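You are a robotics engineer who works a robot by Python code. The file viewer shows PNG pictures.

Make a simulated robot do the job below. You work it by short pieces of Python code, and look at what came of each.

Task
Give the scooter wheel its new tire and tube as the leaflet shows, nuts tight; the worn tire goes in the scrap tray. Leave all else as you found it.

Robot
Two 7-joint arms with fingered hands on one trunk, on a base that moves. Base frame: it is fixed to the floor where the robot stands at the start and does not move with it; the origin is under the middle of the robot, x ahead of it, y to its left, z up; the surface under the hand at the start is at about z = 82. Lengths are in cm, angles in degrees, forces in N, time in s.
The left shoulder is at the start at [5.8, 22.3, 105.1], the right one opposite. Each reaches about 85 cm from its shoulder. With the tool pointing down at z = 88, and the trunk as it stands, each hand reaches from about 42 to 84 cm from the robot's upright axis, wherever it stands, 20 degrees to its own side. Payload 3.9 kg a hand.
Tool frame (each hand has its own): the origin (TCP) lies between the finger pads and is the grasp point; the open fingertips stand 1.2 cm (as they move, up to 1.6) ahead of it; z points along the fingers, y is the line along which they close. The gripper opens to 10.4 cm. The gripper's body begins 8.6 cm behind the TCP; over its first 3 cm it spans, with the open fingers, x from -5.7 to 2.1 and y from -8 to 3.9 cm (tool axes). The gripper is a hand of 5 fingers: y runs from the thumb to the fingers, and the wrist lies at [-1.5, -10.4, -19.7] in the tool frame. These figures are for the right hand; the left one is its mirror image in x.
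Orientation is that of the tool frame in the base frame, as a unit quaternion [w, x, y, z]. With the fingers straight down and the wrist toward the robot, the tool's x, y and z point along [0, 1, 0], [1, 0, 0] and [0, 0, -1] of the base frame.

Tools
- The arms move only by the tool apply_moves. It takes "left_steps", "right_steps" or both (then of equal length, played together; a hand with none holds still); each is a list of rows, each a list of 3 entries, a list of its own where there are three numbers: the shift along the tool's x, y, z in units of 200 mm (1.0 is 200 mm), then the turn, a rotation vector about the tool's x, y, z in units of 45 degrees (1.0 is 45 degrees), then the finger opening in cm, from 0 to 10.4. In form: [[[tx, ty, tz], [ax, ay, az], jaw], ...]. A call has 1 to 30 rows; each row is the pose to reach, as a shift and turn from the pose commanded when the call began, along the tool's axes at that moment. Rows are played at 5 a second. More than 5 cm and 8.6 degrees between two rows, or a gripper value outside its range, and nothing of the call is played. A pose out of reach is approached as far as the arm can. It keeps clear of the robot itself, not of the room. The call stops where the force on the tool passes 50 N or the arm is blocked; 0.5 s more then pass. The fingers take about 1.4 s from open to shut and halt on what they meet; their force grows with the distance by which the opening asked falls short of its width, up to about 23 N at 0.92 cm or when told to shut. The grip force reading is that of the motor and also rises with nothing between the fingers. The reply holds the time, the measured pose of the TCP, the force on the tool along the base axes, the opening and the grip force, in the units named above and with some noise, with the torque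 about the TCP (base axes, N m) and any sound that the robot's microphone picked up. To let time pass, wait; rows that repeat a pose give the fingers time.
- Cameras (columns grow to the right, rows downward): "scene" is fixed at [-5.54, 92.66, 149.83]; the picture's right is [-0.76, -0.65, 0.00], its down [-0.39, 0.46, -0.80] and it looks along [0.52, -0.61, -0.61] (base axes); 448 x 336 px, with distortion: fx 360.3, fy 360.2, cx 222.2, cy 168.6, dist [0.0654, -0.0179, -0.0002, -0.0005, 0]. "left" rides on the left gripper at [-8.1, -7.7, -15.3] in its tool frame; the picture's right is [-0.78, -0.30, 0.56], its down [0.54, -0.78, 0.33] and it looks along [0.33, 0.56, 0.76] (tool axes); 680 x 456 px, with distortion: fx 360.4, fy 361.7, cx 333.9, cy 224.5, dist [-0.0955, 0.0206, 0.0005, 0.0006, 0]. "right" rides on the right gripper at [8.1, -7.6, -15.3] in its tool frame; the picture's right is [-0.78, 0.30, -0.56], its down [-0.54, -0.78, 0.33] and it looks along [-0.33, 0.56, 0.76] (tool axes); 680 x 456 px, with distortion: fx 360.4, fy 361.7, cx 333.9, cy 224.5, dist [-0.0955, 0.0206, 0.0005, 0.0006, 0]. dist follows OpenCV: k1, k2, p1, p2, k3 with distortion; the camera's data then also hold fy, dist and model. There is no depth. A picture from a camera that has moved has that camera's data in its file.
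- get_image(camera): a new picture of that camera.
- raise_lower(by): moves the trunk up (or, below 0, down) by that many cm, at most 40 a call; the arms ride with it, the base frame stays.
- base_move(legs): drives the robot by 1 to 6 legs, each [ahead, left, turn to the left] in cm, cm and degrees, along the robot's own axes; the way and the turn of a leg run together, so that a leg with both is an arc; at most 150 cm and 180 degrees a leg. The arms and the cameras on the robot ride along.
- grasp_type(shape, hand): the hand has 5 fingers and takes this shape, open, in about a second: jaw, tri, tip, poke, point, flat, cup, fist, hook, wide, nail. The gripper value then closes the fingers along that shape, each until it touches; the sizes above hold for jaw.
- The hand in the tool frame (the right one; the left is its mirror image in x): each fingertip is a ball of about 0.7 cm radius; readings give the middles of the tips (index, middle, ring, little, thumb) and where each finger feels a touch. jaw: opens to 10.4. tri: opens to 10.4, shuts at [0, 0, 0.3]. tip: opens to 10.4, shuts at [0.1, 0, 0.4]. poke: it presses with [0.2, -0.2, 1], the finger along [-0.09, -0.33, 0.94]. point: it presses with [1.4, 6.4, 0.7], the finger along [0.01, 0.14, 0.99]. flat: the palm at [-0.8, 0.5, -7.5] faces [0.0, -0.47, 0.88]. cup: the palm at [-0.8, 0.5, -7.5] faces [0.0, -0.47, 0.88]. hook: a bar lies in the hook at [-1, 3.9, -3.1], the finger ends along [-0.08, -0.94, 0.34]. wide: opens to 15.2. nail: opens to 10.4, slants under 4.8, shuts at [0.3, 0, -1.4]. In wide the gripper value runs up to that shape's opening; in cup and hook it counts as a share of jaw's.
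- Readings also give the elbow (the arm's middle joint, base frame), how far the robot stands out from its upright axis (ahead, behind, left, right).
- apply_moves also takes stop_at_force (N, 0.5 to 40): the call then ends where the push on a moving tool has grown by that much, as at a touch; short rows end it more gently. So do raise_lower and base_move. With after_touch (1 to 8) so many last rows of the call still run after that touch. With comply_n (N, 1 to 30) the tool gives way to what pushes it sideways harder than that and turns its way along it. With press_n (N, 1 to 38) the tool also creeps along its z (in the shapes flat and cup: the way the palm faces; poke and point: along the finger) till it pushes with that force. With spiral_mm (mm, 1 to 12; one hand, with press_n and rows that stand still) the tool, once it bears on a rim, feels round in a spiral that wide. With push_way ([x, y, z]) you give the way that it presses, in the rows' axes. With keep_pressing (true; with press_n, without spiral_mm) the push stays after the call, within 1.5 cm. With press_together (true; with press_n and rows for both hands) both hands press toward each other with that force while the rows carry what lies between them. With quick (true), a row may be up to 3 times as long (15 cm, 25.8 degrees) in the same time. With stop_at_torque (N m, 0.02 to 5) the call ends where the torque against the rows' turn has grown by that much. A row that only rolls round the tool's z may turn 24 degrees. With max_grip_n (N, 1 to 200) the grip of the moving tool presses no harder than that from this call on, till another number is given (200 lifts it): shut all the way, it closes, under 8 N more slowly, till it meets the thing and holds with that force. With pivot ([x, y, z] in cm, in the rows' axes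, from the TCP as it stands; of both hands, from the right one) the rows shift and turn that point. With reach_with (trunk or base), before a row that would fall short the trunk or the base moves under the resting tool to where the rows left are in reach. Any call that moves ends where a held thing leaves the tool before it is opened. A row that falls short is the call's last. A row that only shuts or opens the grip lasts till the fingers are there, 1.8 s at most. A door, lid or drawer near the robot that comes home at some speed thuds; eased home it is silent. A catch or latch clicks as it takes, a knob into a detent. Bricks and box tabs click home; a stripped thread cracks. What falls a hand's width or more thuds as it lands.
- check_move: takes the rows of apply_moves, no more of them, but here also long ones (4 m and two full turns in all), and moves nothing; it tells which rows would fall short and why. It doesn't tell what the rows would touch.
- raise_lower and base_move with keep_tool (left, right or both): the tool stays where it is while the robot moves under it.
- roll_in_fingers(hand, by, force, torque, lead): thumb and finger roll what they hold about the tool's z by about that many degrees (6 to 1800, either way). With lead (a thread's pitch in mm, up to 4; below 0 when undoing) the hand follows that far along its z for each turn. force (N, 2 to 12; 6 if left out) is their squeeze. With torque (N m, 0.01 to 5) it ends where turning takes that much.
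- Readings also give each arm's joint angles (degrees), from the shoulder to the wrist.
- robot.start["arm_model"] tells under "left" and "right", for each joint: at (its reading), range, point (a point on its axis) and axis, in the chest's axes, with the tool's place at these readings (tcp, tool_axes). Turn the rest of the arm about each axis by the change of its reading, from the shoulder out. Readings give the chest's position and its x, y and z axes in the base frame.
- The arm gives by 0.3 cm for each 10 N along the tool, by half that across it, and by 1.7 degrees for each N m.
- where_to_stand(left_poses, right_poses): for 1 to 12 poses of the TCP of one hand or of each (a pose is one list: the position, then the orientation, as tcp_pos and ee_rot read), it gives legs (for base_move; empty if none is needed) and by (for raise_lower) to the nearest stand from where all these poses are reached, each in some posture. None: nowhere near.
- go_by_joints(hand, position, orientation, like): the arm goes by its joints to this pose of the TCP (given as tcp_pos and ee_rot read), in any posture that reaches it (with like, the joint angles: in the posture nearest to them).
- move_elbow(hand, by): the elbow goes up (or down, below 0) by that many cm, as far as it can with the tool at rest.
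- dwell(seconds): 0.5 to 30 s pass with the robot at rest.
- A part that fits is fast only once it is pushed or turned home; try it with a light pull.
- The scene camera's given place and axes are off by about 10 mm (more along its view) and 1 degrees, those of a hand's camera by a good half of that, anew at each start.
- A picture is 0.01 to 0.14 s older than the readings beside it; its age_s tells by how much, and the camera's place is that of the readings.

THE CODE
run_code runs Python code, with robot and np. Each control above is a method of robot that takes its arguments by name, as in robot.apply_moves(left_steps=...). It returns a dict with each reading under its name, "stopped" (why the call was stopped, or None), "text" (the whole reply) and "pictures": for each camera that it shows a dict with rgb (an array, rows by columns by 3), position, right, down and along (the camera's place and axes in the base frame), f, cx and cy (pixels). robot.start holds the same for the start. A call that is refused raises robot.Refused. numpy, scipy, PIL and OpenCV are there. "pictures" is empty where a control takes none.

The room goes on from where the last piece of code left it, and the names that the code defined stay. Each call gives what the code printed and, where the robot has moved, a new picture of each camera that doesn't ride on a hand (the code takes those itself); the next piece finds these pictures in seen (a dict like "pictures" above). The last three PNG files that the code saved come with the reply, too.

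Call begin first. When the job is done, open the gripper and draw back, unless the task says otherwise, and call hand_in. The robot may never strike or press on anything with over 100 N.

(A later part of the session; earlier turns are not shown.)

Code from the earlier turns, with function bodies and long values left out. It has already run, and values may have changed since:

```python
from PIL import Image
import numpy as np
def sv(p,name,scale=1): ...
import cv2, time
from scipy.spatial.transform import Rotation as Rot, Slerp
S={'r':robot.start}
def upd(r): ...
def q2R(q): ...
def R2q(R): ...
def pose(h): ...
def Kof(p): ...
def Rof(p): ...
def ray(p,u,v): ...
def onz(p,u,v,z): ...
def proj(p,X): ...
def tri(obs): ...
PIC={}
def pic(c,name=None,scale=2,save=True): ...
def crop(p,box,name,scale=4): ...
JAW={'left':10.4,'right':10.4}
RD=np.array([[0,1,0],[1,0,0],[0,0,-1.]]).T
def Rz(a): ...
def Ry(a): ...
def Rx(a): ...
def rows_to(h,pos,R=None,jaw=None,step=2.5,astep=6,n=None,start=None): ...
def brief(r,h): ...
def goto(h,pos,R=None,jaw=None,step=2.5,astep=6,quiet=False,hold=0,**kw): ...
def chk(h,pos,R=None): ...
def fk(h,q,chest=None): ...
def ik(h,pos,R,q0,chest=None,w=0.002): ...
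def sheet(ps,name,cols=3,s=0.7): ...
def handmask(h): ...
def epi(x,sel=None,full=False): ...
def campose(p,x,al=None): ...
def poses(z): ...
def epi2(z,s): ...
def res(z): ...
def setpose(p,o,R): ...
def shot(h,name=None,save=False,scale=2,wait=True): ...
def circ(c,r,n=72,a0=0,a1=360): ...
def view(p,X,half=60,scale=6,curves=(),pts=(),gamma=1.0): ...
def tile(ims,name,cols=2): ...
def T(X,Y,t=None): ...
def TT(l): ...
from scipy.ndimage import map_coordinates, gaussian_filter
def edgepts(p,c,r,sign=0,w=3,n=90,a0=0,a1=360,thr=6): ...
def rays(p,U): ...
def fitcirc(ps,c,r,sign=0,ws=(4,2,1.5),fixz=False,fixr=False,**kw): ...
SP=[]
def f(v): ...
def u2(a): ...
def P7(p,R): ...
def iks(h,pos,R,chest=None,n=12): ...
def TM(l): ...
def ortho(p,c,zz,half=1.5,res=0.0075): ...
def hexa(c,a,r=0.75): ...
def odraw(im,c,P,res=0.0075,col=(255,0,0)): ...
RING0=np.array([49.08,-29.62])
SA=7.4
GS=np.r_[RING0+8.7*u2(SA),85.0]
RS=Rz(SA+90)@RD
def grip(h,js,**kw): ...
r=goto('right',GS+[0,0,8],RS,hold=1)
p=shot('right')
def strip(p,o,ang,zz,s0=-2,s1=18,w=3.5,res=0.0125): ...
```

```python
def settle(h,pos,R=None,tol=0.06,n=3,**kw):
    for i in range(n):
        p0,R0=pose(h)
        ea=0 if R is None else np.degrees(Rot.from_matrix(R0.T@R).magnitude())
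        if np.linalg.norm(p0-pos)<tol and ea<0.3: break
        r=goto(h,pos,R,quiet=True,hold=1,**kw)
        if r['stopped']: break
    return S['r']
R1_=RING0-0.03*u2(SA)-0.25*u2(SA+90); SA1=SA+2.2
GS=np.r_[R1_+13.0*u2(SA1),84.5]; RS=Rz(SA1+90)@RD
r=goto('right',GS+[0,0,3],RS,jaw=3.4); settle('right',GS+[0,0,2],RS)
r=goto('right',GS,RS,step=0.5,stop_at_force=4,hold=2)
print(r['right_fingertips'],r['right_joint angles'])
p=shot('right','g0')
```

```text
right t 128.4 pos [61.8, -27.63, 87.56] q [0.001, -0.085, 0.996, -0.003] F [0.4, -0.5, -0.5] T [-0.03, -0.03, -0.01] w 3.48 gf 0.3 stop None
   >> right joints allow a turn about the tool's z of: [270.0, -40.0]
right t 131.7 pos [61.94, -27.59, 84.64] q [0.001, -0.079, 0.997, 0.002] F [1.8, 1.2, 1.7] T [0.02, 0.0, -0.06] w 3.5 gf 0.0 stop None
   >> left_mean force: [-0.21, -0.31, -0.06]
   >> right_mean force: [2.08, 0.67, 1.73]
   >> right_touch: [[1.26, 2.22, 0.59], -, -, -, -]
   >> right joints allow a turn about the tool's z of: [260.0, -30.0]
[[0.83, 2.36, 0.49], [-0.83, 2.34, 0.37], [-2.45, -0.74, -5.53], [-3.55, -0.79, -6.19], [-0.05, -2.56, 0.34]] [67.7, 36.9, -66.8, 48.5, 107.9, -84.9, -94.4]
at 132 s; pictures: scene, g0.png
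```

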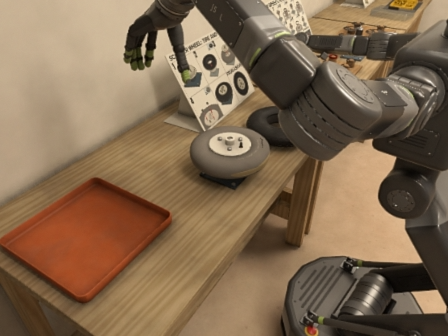

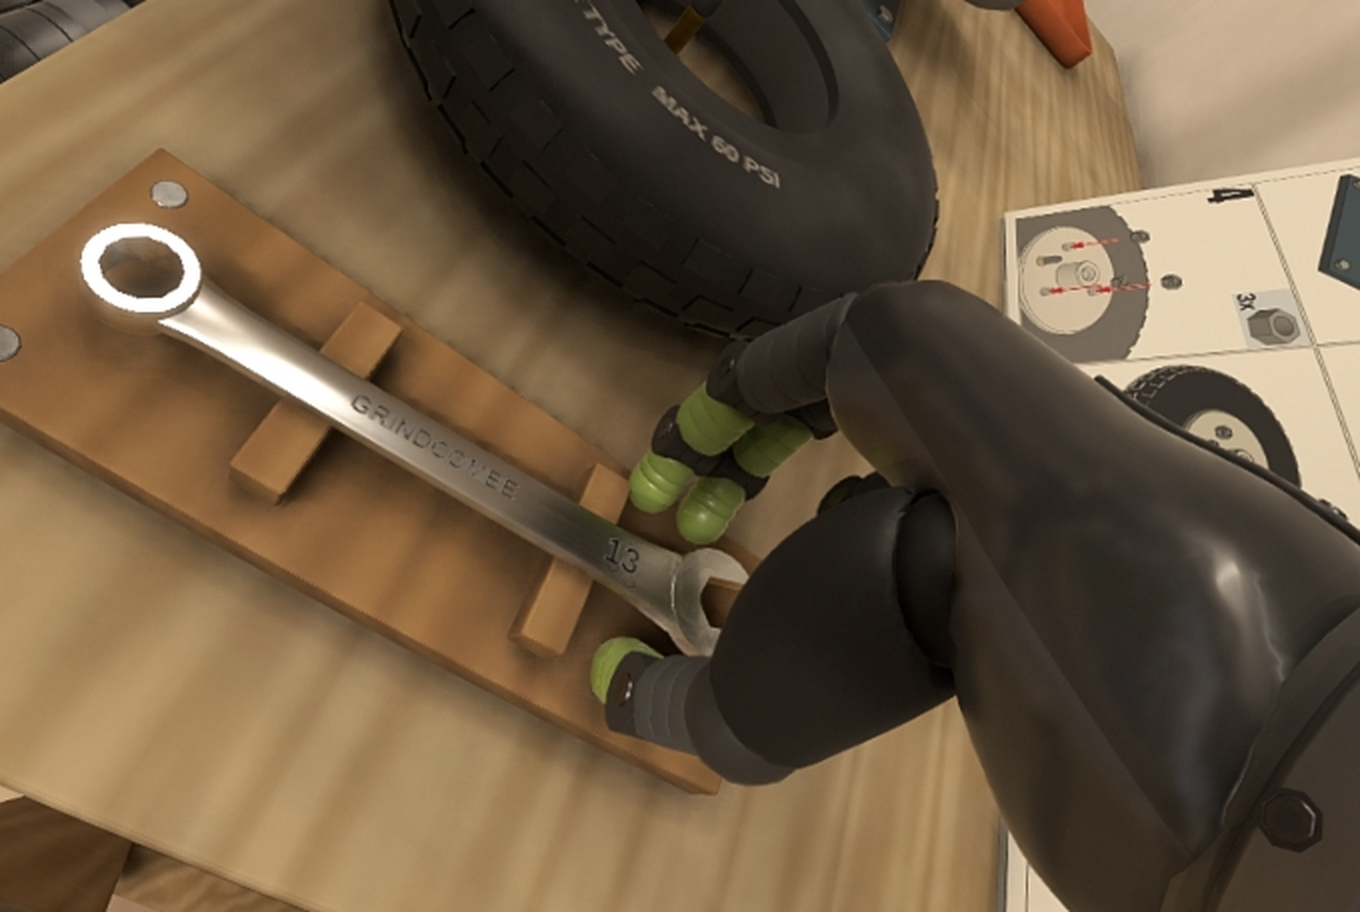

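```python
GS=np.r_[R1_+13.3*u2(SA1),84.25]
r=goto('right',GS,RS,step=0.3,stop_at_force=4,hold=2)
r=grip('right',[2.6,2.2,1.8,1.4,1.0,0.6,0.6,0.6])
p=shot('right','g1')
```

```text
right t 133.3 pos [62.18, -27.59, 84.5] q [-0.003, -0.084, 0.996, 0.001] F [1.5, 1.7, 3.4] T [0.1, 0.02, -0.04] w 3.34 gf 0.0 stop None
   >> left_mean force: [0.02, 0.11, 0.29]
   >> right_mean force: [1.42, 1.2, 3.44]
   >> right_touch: [[1.23, 2.56, 1.07], -, -, -, -]
   >> right joints allow a turn about the tool's z of: [250.0, -30.0]
right t 135.8 pos [62.11, -27.58, 84.33] q [-0.003, -0.085, 0.996, 0.0] F [-1.2, 0.0, 1.1] T [0.04, 0.01, 0.02] w 0.69 gf 3.8 stop None
   >> left_mean force: [0.07, 0.0, -0.07]
   >> right_mean force: [0.43, 0.47, 1.06]
   >> right_touch: [[0.5, 0.52, 0.6], [-1.22, 0.65, 0.52], -, -, -]
   >> right joints allow a turn about the tool's z of: [250.0, -30.0]
   tips [[0.83, 0.54, 0.32], [-0.94, 0.88, 0.31], [-2.62, -0.43, -6.63], [-3.71, -0.62, -7.0], [0.04, -0.61, 0.1]]
at 136 s; pictures: scene, g1.png
```

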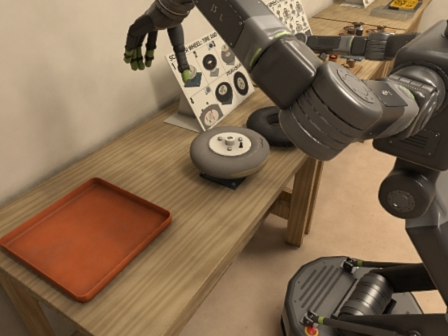

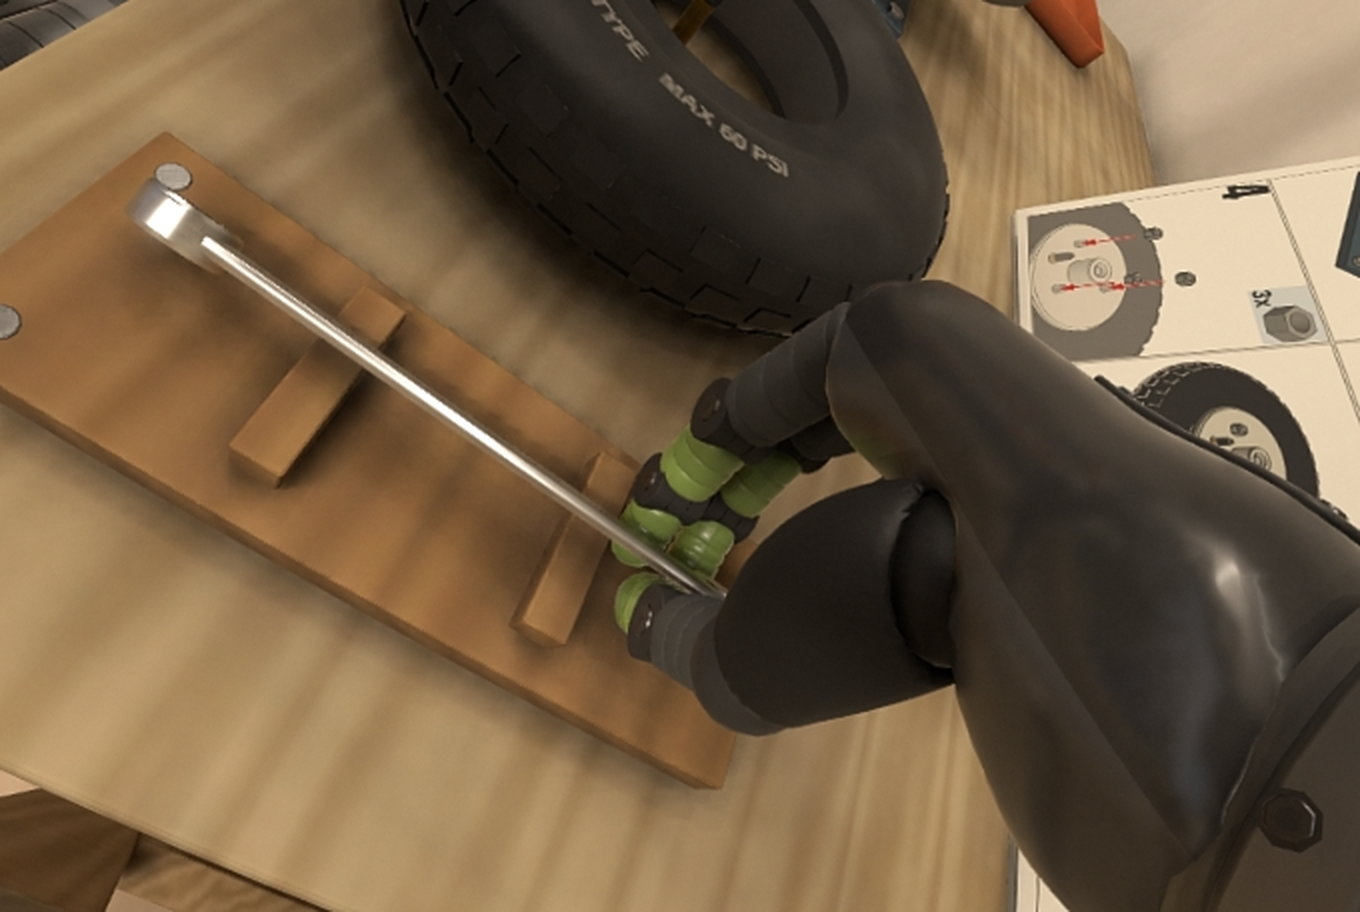

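```python
crop(p,(280,200,400,340),'a.png',7)
r=grip('right',[0.9,1.2,1.5,1.8,2.1,2.4,2.7,3.0,3.3,3.6,4,4])
p=shot('right','g2')
```

```text
right t 140.7 pos [62.1, -27.53, 84.35] q [-0.003, -0.085, 0.996, 0.0] F [-0.3, -0.2, 3.1] T [0.05, 0.04, -0.01] w 3.47 gf 0.1 stop None
   >> left_mean force: [-0.01, -0.02, 0.12]
   >> right_mean force: [0.42, 0.18, 2.92]
   >> right_touch: [[1.17, 2.41, 1.01], -, -, -, -]
   >> right joints allow a turn about the tool's z of: [250.0, -30.0]
   tips [[0.78, 2.45, 0.22], [-0.74, 2.22, 0.29], [-2.49, -0.73, -5.92], [-3.68, -0.84, -6.49], [0.07, -1.7, 0.11]]
at 141 s; pictures: scene, a.png, g2.png
```

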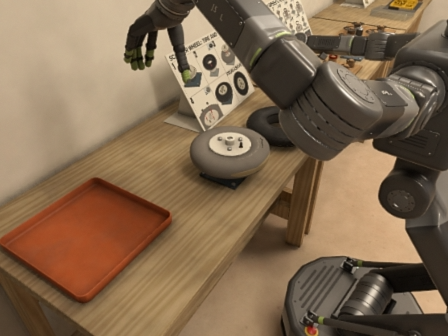

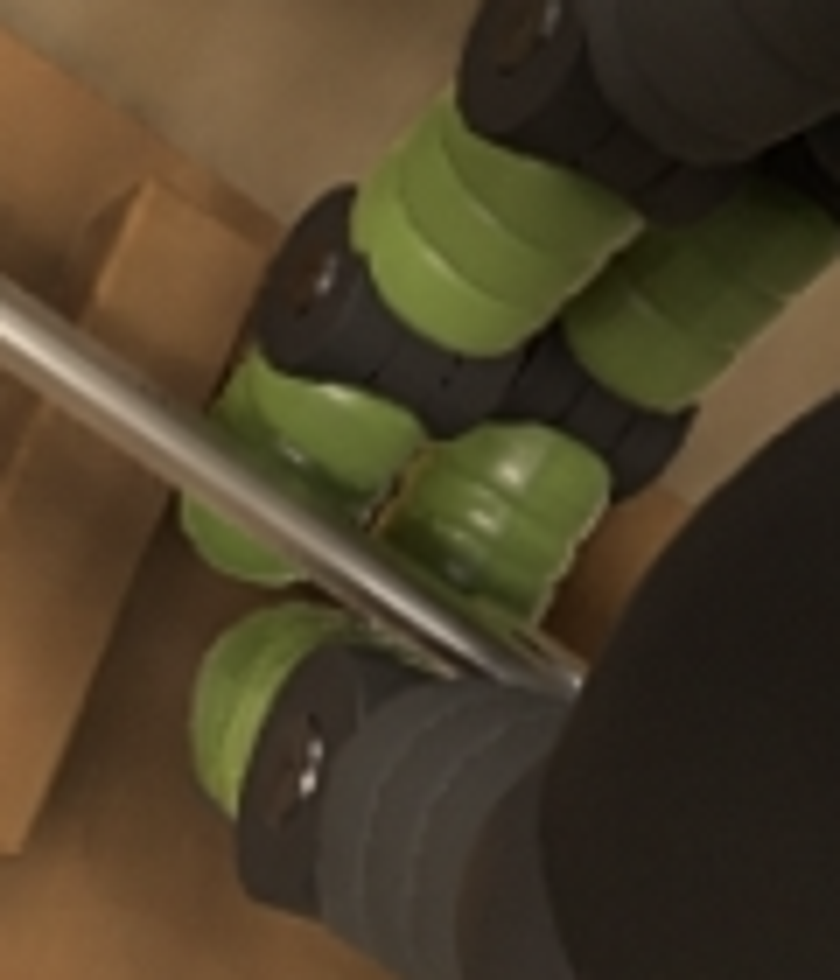

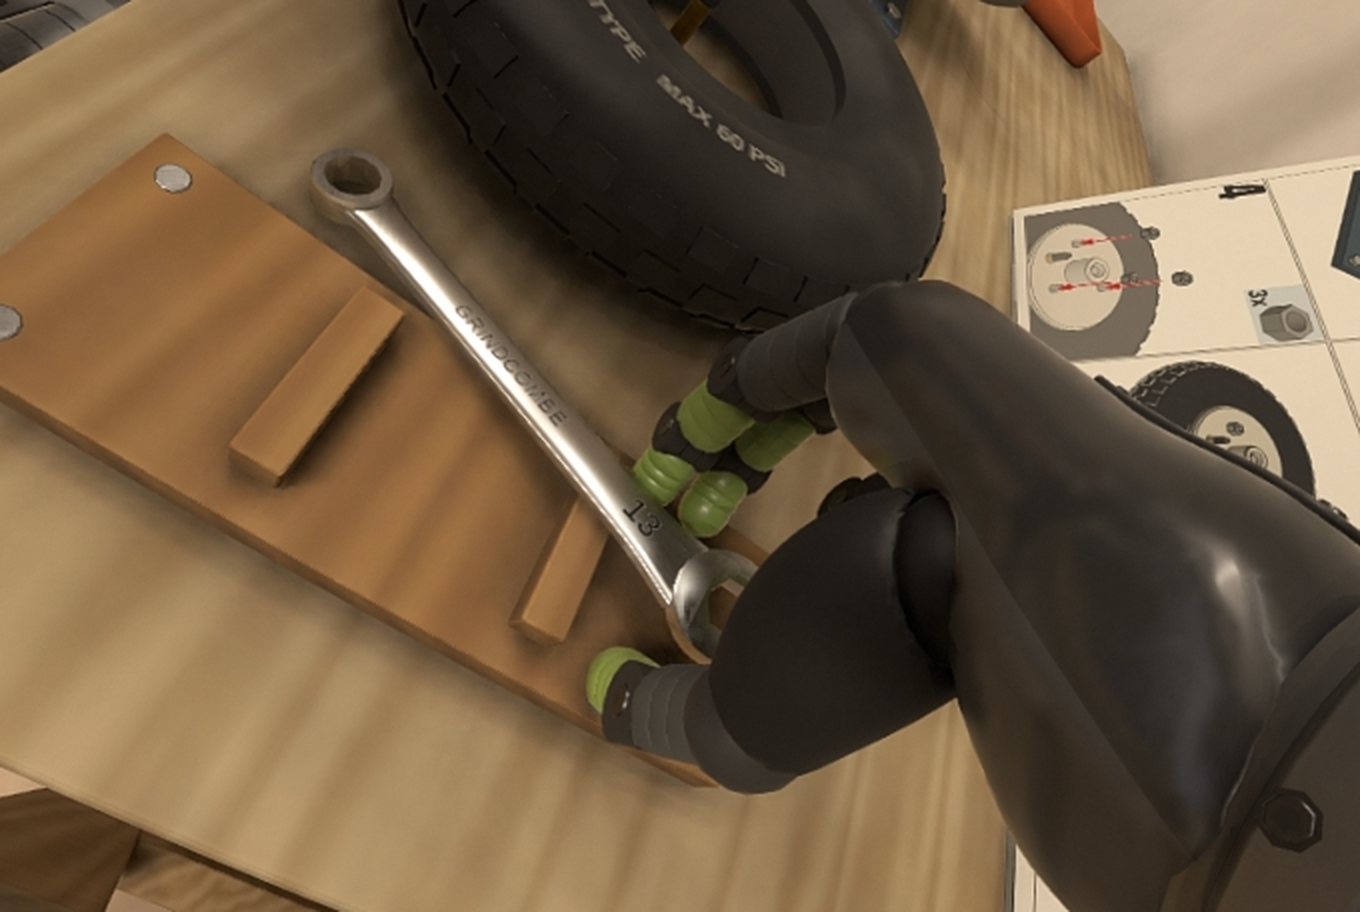

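```python
r=goto('right',pose('right')[0]+[0,0,3],None,step=0.6,stop_at_force=5)
r=goto('right',[57,-27,94],RS,hold=1)
pa=shot('right','pa')
r=goto('right',[55,-29,95],Rz(30)@RD,hold=1)
pb=shot('right','pb')
```

```text
right t 142.8 pos [62.15, -27.59, 87.23] q [-0.003, -0.085, 0.996, -0.002] F [-0.7, 0.4, 0.5] T [0.0, -0.01, 0.03] w 3.97 gf 0.0 stop None
   >> right joints allow a turn about the tool's z of: [260.0, -30.0]
right t 144.0 pos [56.92, -27.15, 94.06] q [0.001, -0.084, 0.996, 0.001] F [0.5, -0.2, -0.3] T [0.01, -0.03, 0.03] w 3.97 gf 0.0 stop None
   >> right joints allow a turn about the tool's z of: [230.0, -100.0]
right t 147.3 pos [54.99, -28.98, 94.9] q [0.004, 0.501, 0.866, 0.003] F [0.2, -0.6, -0.3] T [-0.04, -0.01, 0.01] w 3.97 gf 0.2 stop None
   >> right joints allow a turn about the tool's z of: [150.0, -180.0]
at 148 s; pictures: scene, pa.png, pb.png
```

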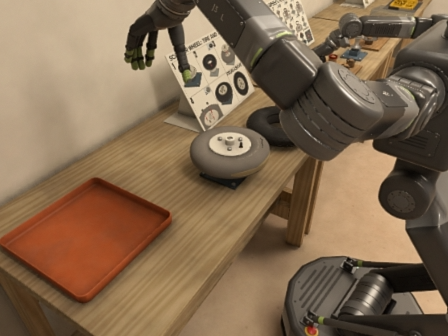

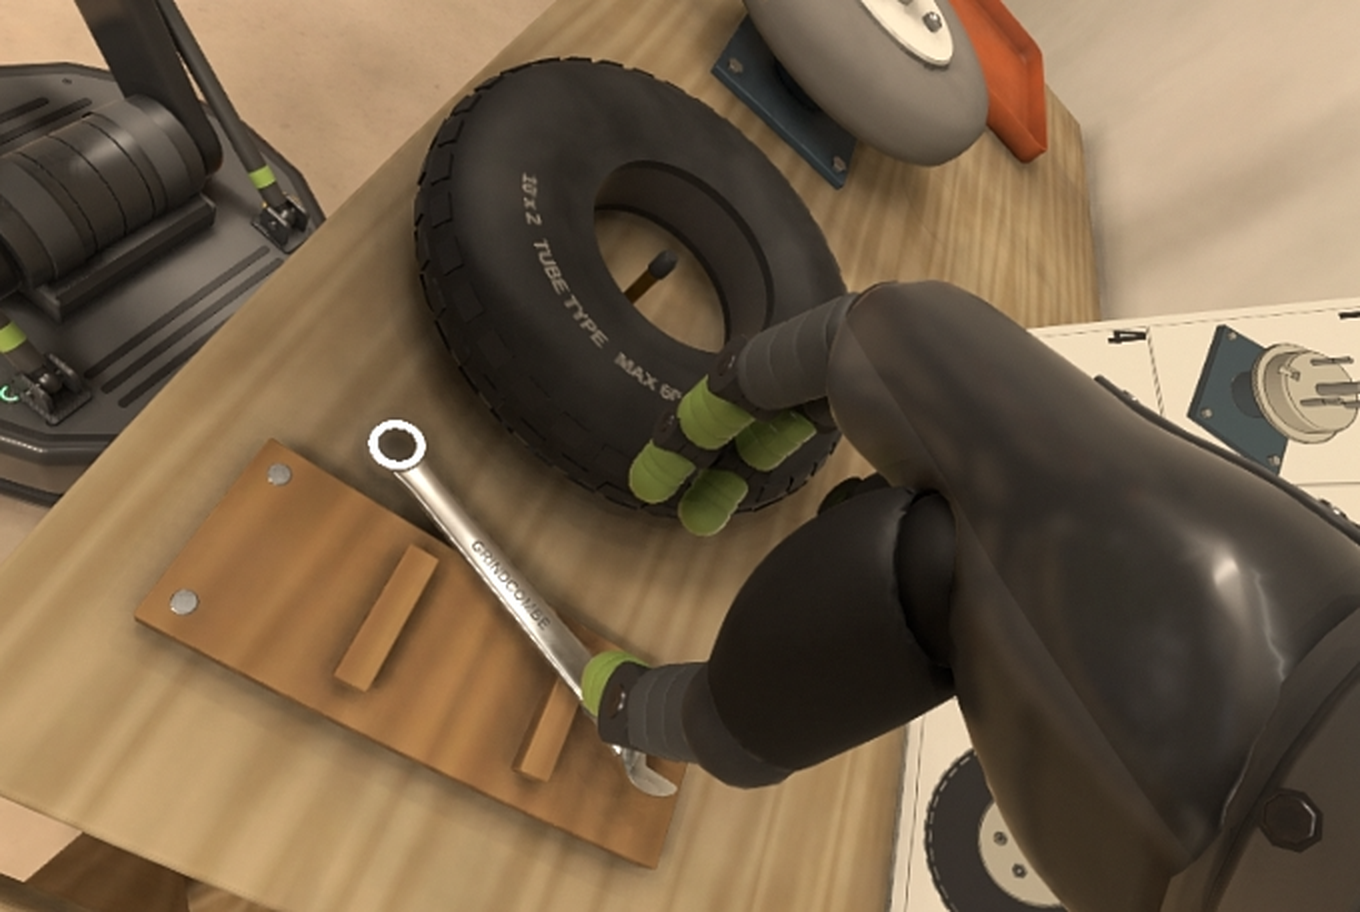

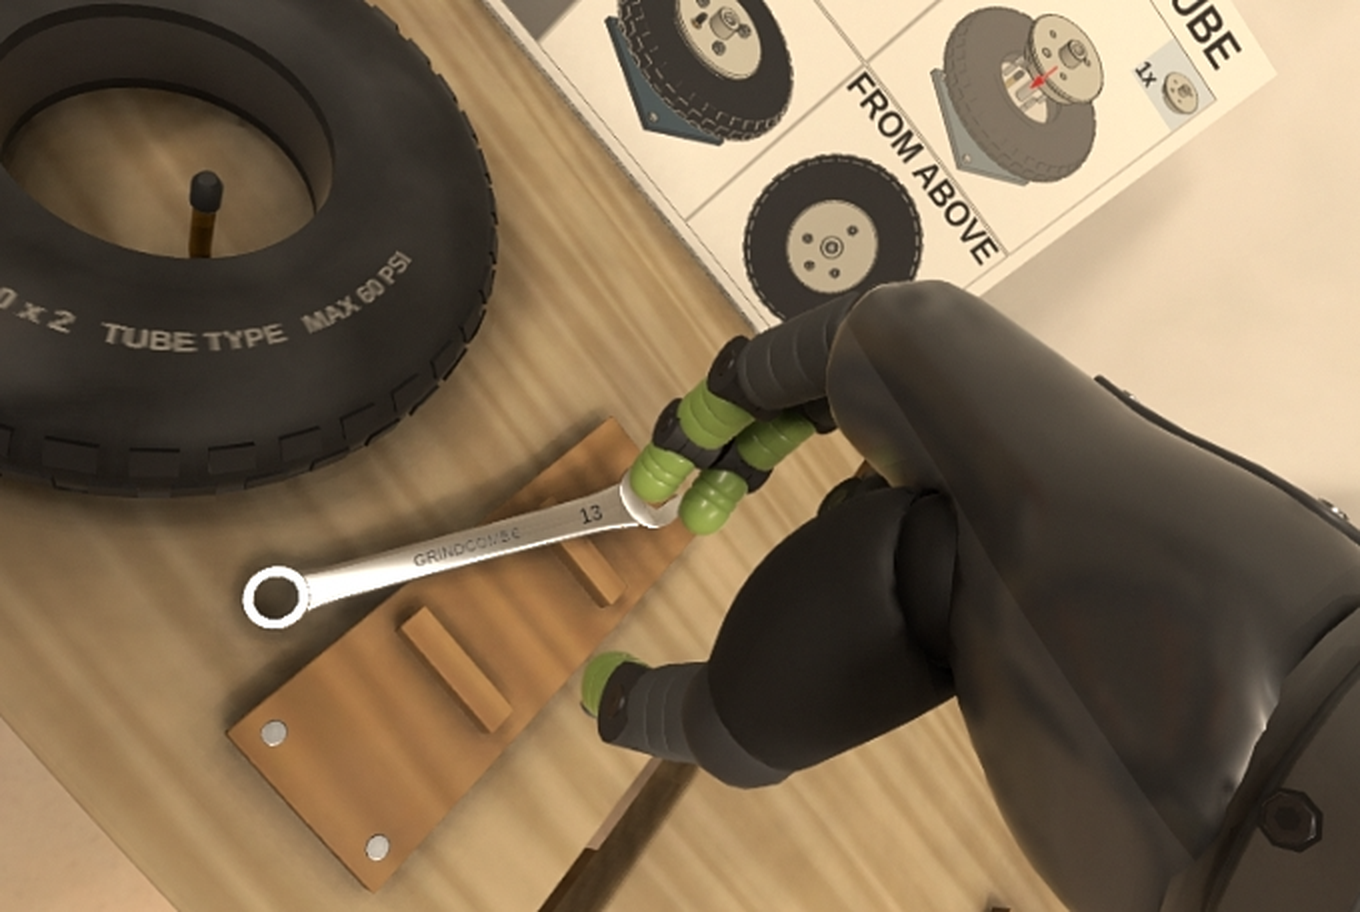

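```python
def ncc_z(p1,p2,c,zs,half=2.0):
    out=[]
    for zz in zs:
        a=[ortho(p,c,zz,half,0.05).astype(float).mean(2) for p in (p1,p2)]
        a=[gaussian_filter(t,1)-gaussian_filter(t,8) for t in a]
        out.append(np.corrcoef(a[0].ravel(),a[1].ravel())[0,1])
    k=int(np.argmax(out)); return round(zs[k],2),round(out[k],2)
for c in ([44.5,-22],[45,-26],[46,-34.5],[51,-35.5]):
    print(c,ncc_z(pa,pb,c,np.arange(81,83.5,0.05),1.5),ncc_z(pa,SP[1],c,np.arange(81,83.5,0.05),1.5))
print('screws',tri([(pa,279/2,474/2),(pb,273/2,733/2),(SP[1],844-680,396)]),tri([(pa,184/2,601/2),(pb,377/2,847/2),(SP[1],913-680,412)]))
print('board corners',tri([(pa,271/2,437/2),(pb,227/2,732/2)]),tri([(pa,135/2,612/2),(pb,373/2,892/2)]))
print('blk1',tri([(pa,412/2,544/2),(pb,400/2,626/2)]),tri([(pa,365/2,686/2),(pb,511/2,709/2)]))
print('ring',tri([(pa,396/2,444/2),(pb,275/2,597/2)]))
r=goto('right',[52,-35.5,86],RS,jaw=2.4); settle('right',np.array([52,-35.5,84.2]),RS)
r=goto('right',[52,-35.5,82.5],RS,step=0.15,stop_at_force=2); print(r['right_fingertips'])
r=upd(robot.dwell(seconds=0.6)); brief(r,'right'); print(r['right_fingertips'])
```

```text
[44.5, -22] (np.float64(82.4), np.float64(0.97)) (np.float64(82.3), np.float64(0.96))
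[45, -26] (np.float64(82.5), np.float64(0.87)) (np.float64(82.8), np.float64(0.82))
[46, -34.5] (np.float64(81.0), np.float64(0.03)) (np.float64(81.0), np.float64(0.04))
[51, -35.5] (np.float64(82.1), np.float64(0.23)) (np.float64(81.15), np.float64(0.05))
screws (array([ 47.342, -27.416,  83.362]), [0.03, 0.02, 0.02]) (array([ 48.062, -32.336,  83.452]), [0.01, 0.02, 0.01])
board corners (array([ 46.295, -26.616,  83.439]), [0.01, 0.01]) (array([ 47.255, -33.372,  83.38 ]), [0.01, 0.01])
blk1 (array([ 52.258, -26.732,  84.261]), [0.03, 0.03]) (array([ 53.91 , -31.372,  84.436]), [0.0, 0.0])
ring (array([ 49.53 , -23.701,  83.232]), [0.0, 0.0])
right t 150.7 pos [52.03, -35.64, 86.17] q [-0.001, -0.087, 0.996, 0.002] F [-0.2, -0.1, 0.0] T [0.0, 0.01, 0.01] w 2.22 gf 0.0 stop None
   >> right joints allow a turn about the tool's z of: [230.0, -100.0]
right t 153.9 pos [51.98, -35.36, 83.91] q [-0.001, -0.085, 0.996, 0.001] F [-0.6, -0.6, -0.5] T [0.02, 0.0, 0.03] w 2.22 gf 0.0 stop stopped in row 5 (right hand): the force on the tool changed by as much as was asked; the commanded pose now lies on the row's line, as far along as the tool got
   >> right_touch: [-, [-1.45, 3.44, -0.22], -, -, -]
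   >> right joints allow a turn about the tool's z of: [230.0, -100.0]
   >> stopped in row 5 (right hand): the force on the tool changed by as much as was asked; the commanded pose now lies on the row's line, as far along as the tool got
[[0.81, 1.88, 0.51], [-0.93, 1.8, 0.36], [-2.52, -0.69, -5.47], [-3.61, -0.72, -6.26], [-0.08, -1.99, 0.33]]
right t 154.5 pos [51.97, -35.39, 83.91] q [-0.001, -0.085, 0.996, 0.001] F [-0.2, -1.3, 1.3] T [-0.02, -0.02, 0.02] w 2.28 gf 0.1 stop None
   >> left_mean force: [-0.05, 0.15, -0.09]
   >> right_mean force: [0.18, -0.48, 0.86]
   >> right_touch: [-, [-0.86, 2.57, 0.74], -, -, -]
[[0.81, 1.88, 0.51], [-0.86, 1.92, 0.39], [-2.52, -0.69, -5.47], [-3.61, -0.72, -6.26], [-0.08, -1.99, 0.33]]
at 155 s; pictures: scene
```

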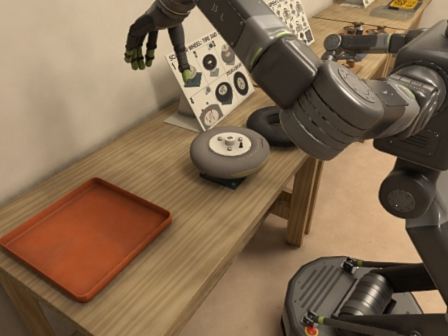

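```python
r=goto('right',[52,-35.7,86],RS,quiet=True)
r=goto('right',[50,-30.0,86],RS,quiet=True); settle('right',np.array([50,-30,85.2]),RS)
r=goto('right',[50,-30,83.8],RS,step=0.1,stop_at_force=2); print(r['right_fingertips'])
r=upd(robot.dwell(seconds=0.6)); brief(r,'right'); print(r['right_fingertips'])
p=shot('right','a')
r=goto('right',[50,-30.0,88],RS,quiet=True)
```

```text
right t 160.5 pos [50.1, -29.92, 84.48] q [0.002, -0.085, 0.996, 0.001] F [-0.8, 0.0, 0.2] T [0.0, 0.0, -0.01] w 2.46 gf 0.2 stop stopped in row 10 (right hand): the force on the tool changed by as much as was asked; the commanded pose now lies on the row's line, as far along as the tool got
   >> right_touch: [[1.25, 1.96, 1.18], -, -, -, -]
   >> right joints allow a turn about the tool's z of: [220.0, -110.0]
   >> stopped in row 10 (right hand): the force on the tool changed by as much as was asked; the commanded pose now lies on the row's line, as far along as the tool got
[[0.81, 1.88, 0.51], [-0.87, 1.95, 0.47], [-2.52, -0.69, -5.47], [-3.61, -0.72, -6.26], [-0.08, -1.99, 0.33]]
right t 161.1 pos [50.05, -29.93, 84.53] q [0.002, -0.085, 0.996, 0.002] F [0.1, 0.1, 0.9] T [-0.01, 0.0, 0.02] w 2.27 gf 0.0 stop None
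   >> left_mean force: [-0.14, -0.17, -0.14]
   >> right_mean force: [-0.24, -0.04, 0.32]
[[0.81, 1.88, 0.51], [-0.87, 1.95, 0.47], [-2.52, -0.69, -5.47], [-3.61, -0.72, -6.26], [-0.08, -1.99, 0.33]]
at 162 s; pictures: scene, a.png
```

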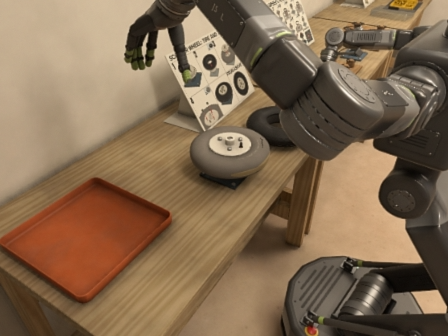

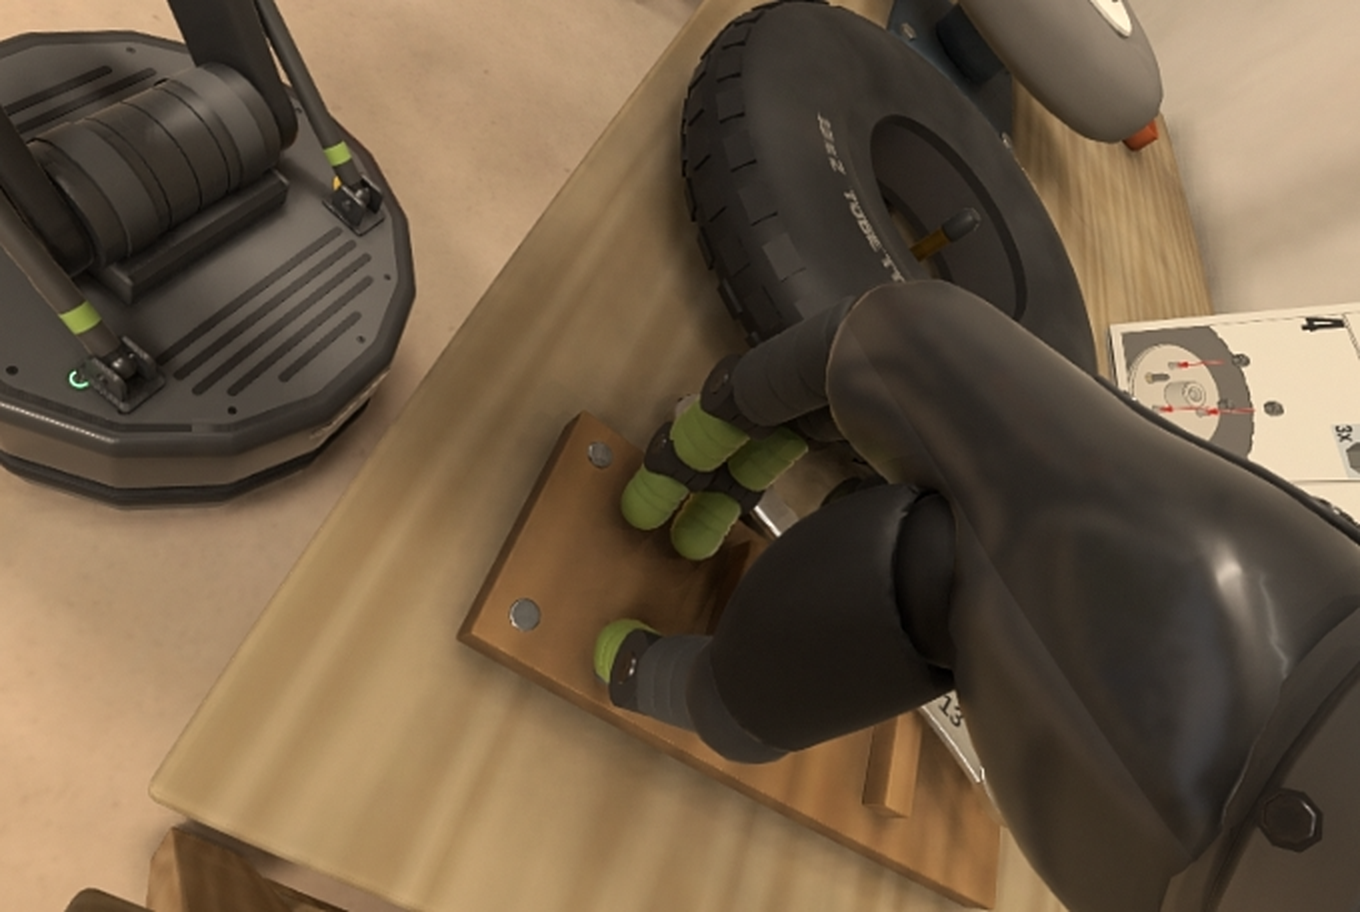

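```python
r=goto('right',[56,-24,93],Rz(60)@RD,jaw=4,hold=1)
pc=shot('right')
tile([view(q,[56.5,-25,84.2],half=125,scale=3) for q in (pa,pb,pc)],'a.png',2)
```

```text
right t 164.4 pos [55.97, -23.97, 93.2] q [0.003, 0.258, 0.966, 0.002] F [-0.1, -0.6, -0.3] T [-0.02, -0.01, -0.04] w 3.71 gf 0.1 stop None
   >> right joints allow a turn about the tool's z of: [180.0, -150.0]
at 165 s; pictures: scene, a.png
```

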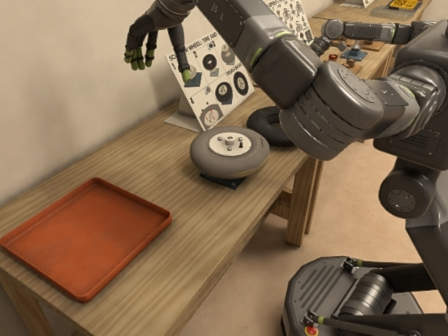

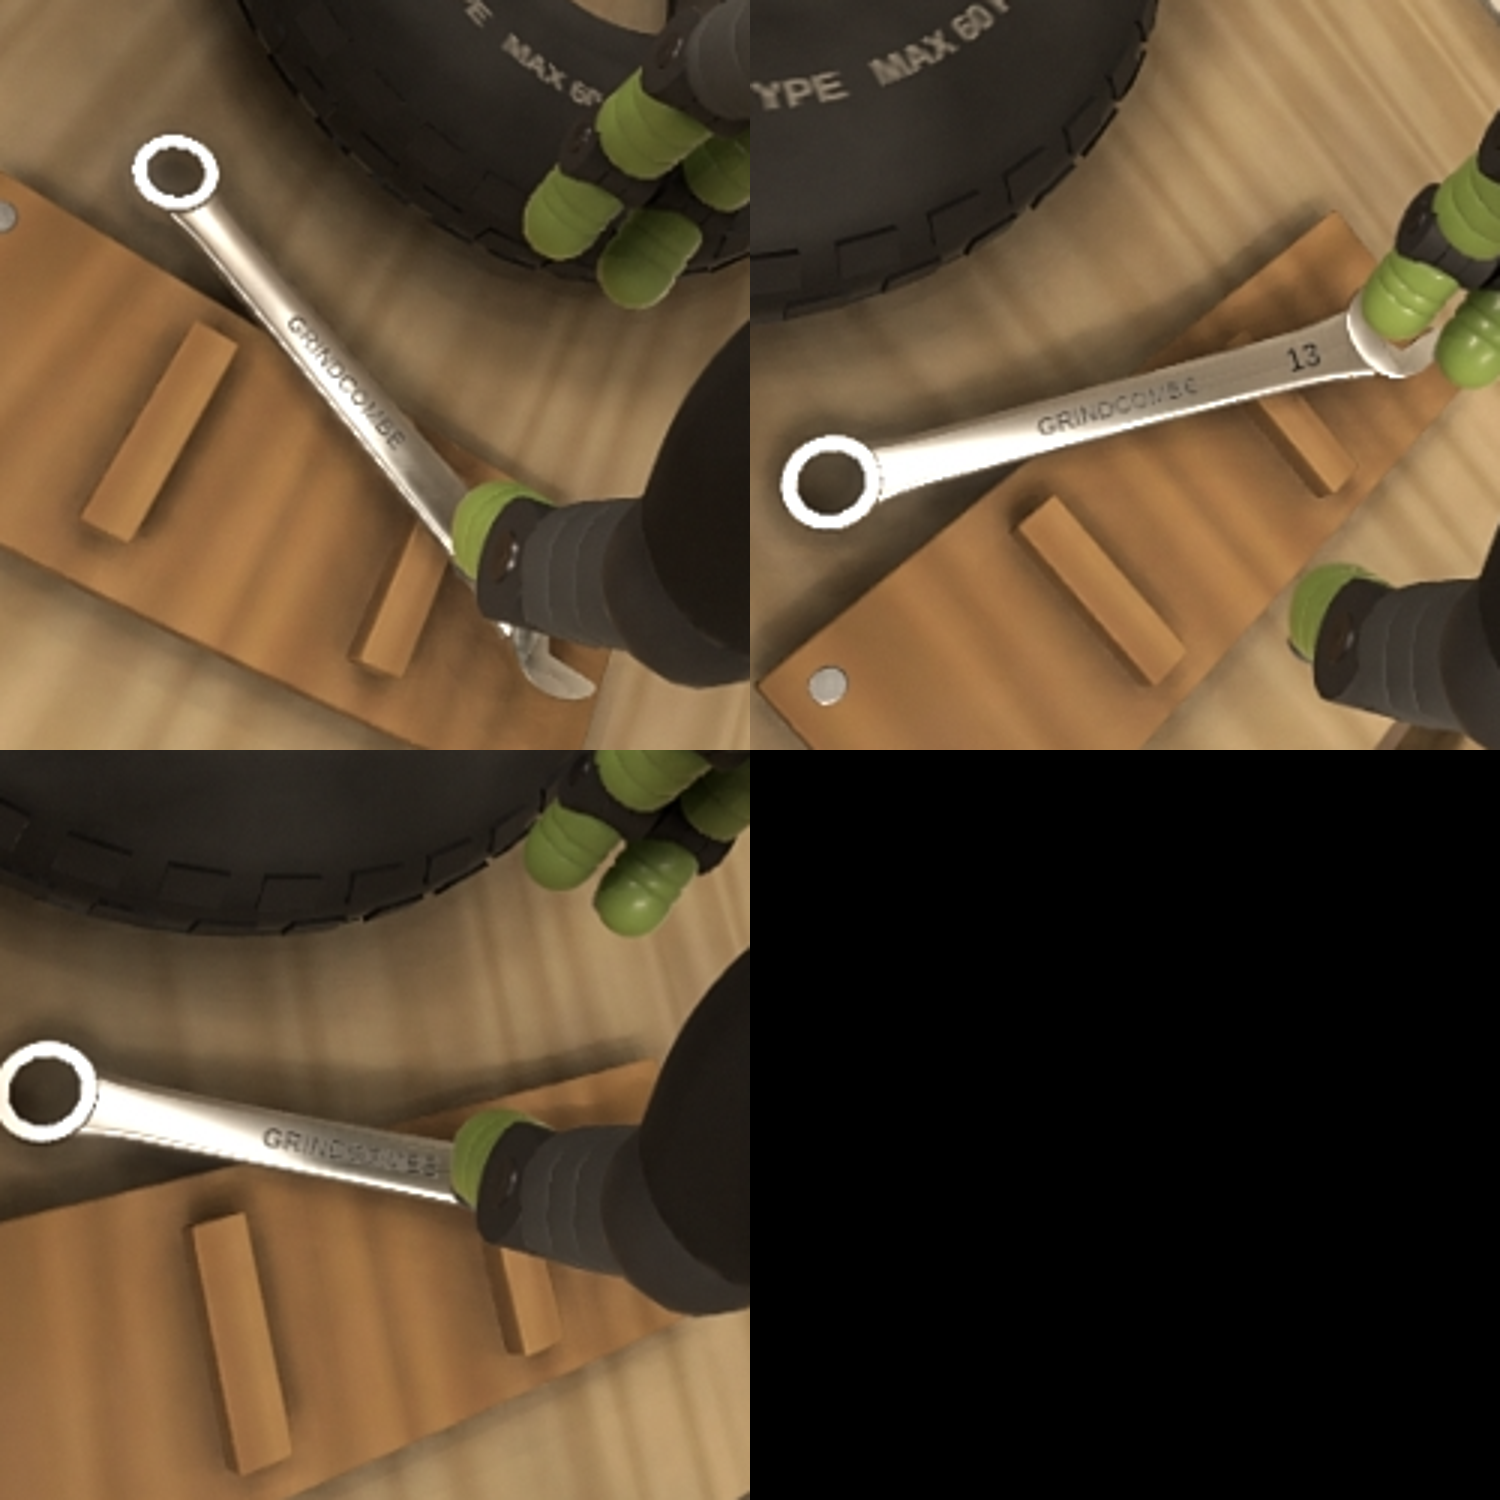

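```python
a=TT([(175,172),(830,481),(45,1091)]);b=TT([(297,325),(1046,426),(272,1139)]);c=TT([(398,440),(1191,387),(432,1165)])
print(a,b,c)
# top-plane points: ring top is 0.18 above the shank's top
ringm=a[0]-[0,0,0.4]; Gm=b[0]-[0,0,0.22]; Em=c[0]-[0,0,0.22]
print((Em-ringm)/np.linalg.norm(Em-ringm),(Em-Gm)/np.linalg.norm(Em-Gm),np.linalg.norm(Em-ringm))
ax=(Em-ringm)/np.linalg.norm(Em-ringm)
o,d=ray(*T(1303,357)); t=np.linalg.lstsq(np.c_[ax,-d],o-ringm-[0,0,0.22],rcond=None)[0]; print('13 at',t[0],o+d*t[1],ringm+ax*t[0])
az=np.degrees(np.arctan2(ax[1],ax[0])); el=np.degrees(np.arcsin(ax[2])); print(az,el)
blk2=np.array([RING0+s_*u2(7.9)+t_*u2(97.9) for s_,t_ in ((10.3,2.5),(11.35,2.5),(11.35,-2.5),(10.3,-2.5))])
print([( (q-ringm[:2])@u2(az),(q-ringm[:2])@u2(az+90)) for q in blk2])
```

```text
(array([ 49.522, -23.649,  83.127]), [0.0, 0.04, 0.04]) (array([ 54.188, -25.055,  83.793]), [0.02, 0.04, 0.05]) (array([ 57.728, -26.068,  84.523]), [0.04, 0.07, 0.07])
[ 0.943 -0.278  0.181] [ 0.943 -0.27   0.194] 8.69950645080039
13 at 11.950305565647543 [ 60.773 -27.054  85.1  ] [ 60.795 -26.972  84.892]
-16.423910054958952 10.434436853880271
[(np.float64(9.620654787172441), np.float64(0.6681183757961502)), (np.float64(10.577447829160908), np.float64(1.100607768501283)), (np.float64(12.636921127756784), np.float64(-3.4555495743009392)), (np.float64(11.680128085768317), np.float64(-3.888038967006072))]
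at 165 s; pictures: none, as the robot has not moved
```

```python
def frame(x,y):
    x=np.array(x,float);x/=np.linalg.norm(x);y=np.array(y,float);y=y-x*(x@y);y/=np.linalg.norm(y);return np.c_[x,y,np.cross(x,y)]
RG=frame(-ax,np.r_[u2(az+90),0]); PG=ringm+ax*12.5-RG[:,2]*0.05+[0,0,0.05]
print(PG,RG)
r=goto('right',PG-RG[:,2]*4,RG,jaw=2.9,hold=2); settle('right',PG-RG[:,2]*2,RG)
r=goto('right',PG,RG,step=0.4,stop_at_force=3,hold=2); settle('right',PG,RG,stop_at_force=3)
print(pose('right')[0],S['r']['right_fingertips'])
p=shot('right','g0')
```

```text
[ 61.305 -27.122  85.09 ] [[-0.943  0.283  0.174]
 [ 0.278  0.959 -0.051]
 [-0.181 -0.    -0.983]]
right t 166.2 pos [60.73, -26.9, 88.87] q [0.089, 0.143, 0.986, -0.011] F [0.2, -0.2, 0.2] T [-0.01, -0.02, -0.01] w 2.92 gf 0.1 stop None
   >> left_mean force: [0.11, -0.1, -0.05]
   >> right_mean force: [0.38, -0.19, 0.01]
   >> right joints allow a turn about the tool's z of: [200.0, -130.0]
right t 170.1 pos [61.21, -27.17, 85.38] q [0.087, 0.141, 0.986, -0.012] F [-0.2, -1.0, 0.8] T [-0.03, 0.0, -0.01] w 2.95 gf 0.1 stop stopped in row 7 (right hand): the force on the tool changed by as much as was asked; the commanded pose now lies on the row's line, as far along as the tool got
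   >> right_touch: [-, -, -, -, [0.3, -2.56, 1.19]]
   >> right joints allow a turn about the tool's z of: [210.0, -130.0]
   >> stopped in row 7 (right hand): the force on the tool changed by as much as was asked; the commanded pose now lies on the row's line, as far along as the tool got
right t 171.0 pos [61.19, -27.12, 85.39] q [0.088, 0.142, 0.986, -0.012] F [-0.2, 0.2, 0.0] T [0.01, -0.01, -0.01] w 2.91 gf 0.0 stop stopped in row 2 (right hand): the force on the tool changed by as much as was asked; the commanded pose now lies on the row's line, as far along as the tool got
   >> right joints allow a turn about the tool's z of: [210.0, -130.0]
   >> stopped in row 2 (right hand): the force on the tool changed by as much as was asked; the commanded pose now lies on the row's line, as far along as the tool got
[ 61.19 -27.12  85.39] [[0.81, 2.21, 0.45], [-0.87, 2.18, 0.4], [-2.52, -0.69, -5.47], [-3.61, -0.83, -6.05], [-0.05, -2.25, 0.31]]
at 172 s; pictures: scene, g0.png
```

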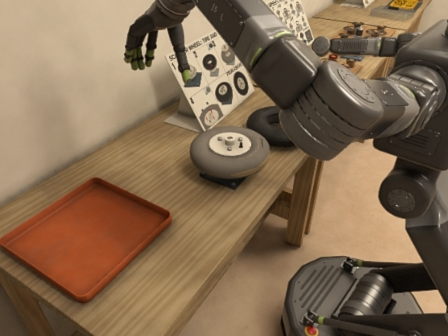

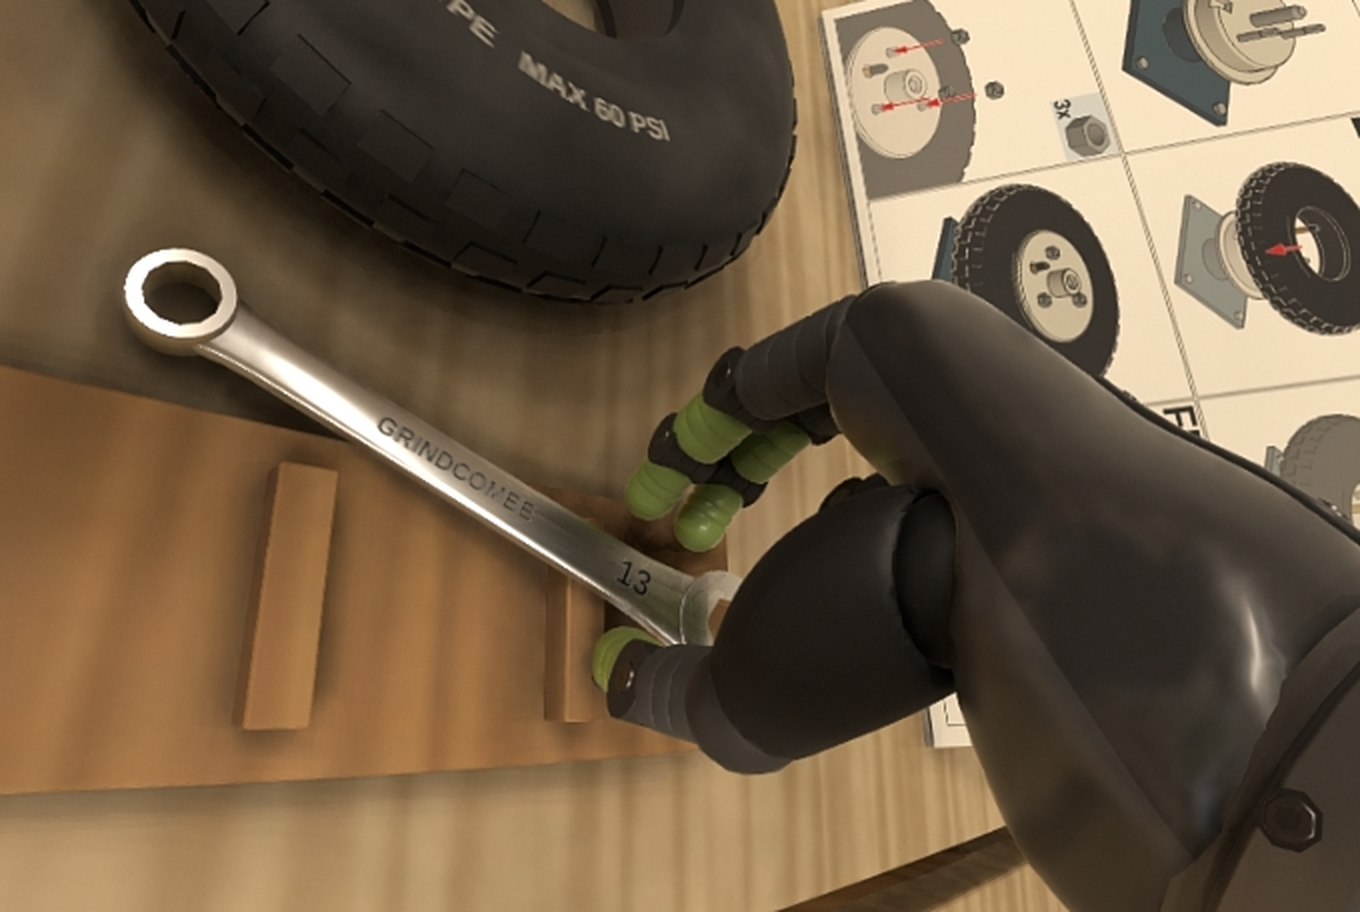

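```python
tp,tR=p['tcp']
tips=[tp+tR@np.array(t) for t in p['tips']]
n_=RG[:,1]
out=np.array([ringm+ax*s_+n_*t_+[0,0,0.22] for s_,t_ in ((2,.62),(10,.72),(12,.78),(13.5,.95),(13.5,-.95),(12,-.78),(10,-.72),(2,-.62))])
tile([view(p,tp,half=90,scale=5,curves=[out],pts=[tips[0],tips[1],tips[4],tp])],'a.png',1)
r=goto('right',pose('right')[0]+[0,0,0.2]+ax*0.2+n_*0.1,RG,jaw=2.3,hold=3)
PG2=PG+ax*0.2+n_*0.1
r=goto('right',PG2,RG,step=0.15,stop_at_force=3,hold=2)
print(pose('right')[0],PG2,S['r']['right_fingertips'])
p=shot('right','g0')
```

```text
right t 172.8 pos [61.57, -26.99, 85.57] q [0.088, 0.142, 0.986, -0.012] F [-0.6, -0.1, 0.1] T [0.0, -0.01, -0.02] w 2.2 gf 0.1 stop None
   >> left_mean force: [0.18, 0.24, 0.05]
   >> right_mean force: [0.06, -0.14, -0.32]
   >> right joints allow a turn about the tool's z of: [210.0, -130.0]
right t 174.7 pos [61.47, -27.0, 85.54] q [0.091, 0.142, 0.986, -0.016] F [-0.1, 0.7, 2.3] T [-0.06, 0.06, 0.0] w 2.08 gf 0.0 stop stopped in row 6 (right hand): the force on the tool changed by as much as was asked; the commanded pose now lies on the row's line, as far along as the tool got
   >> left_mean force: [0.08, 0.41, -0.11]
   >> right_mean force: [-0.18, 0.64, 3.43]
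   >> right_touch: [-, -, -, -, [0.33, -2.2, 1.3]]
   >> right joints allow a turn about the tool's z of: [210.0, -130.0]
   >> stopped in row 6 (right hand): the force on the tool changed by as much as was asked; the commanded pose now lies on the row's line, as far along as the tool got
[ 61.47 -27.    85.54] [ 61.522 -27.082  85.127] [[0.96, 1.83, 0.41], [-0.91, 1.9, 0.39], [-2.52, -0.69, -5.47], [-3.61, -0.75, -6.2], [0.01, -1.87, 0.31]]
at 175 s; pictures: scene, a.png, g0.png
```

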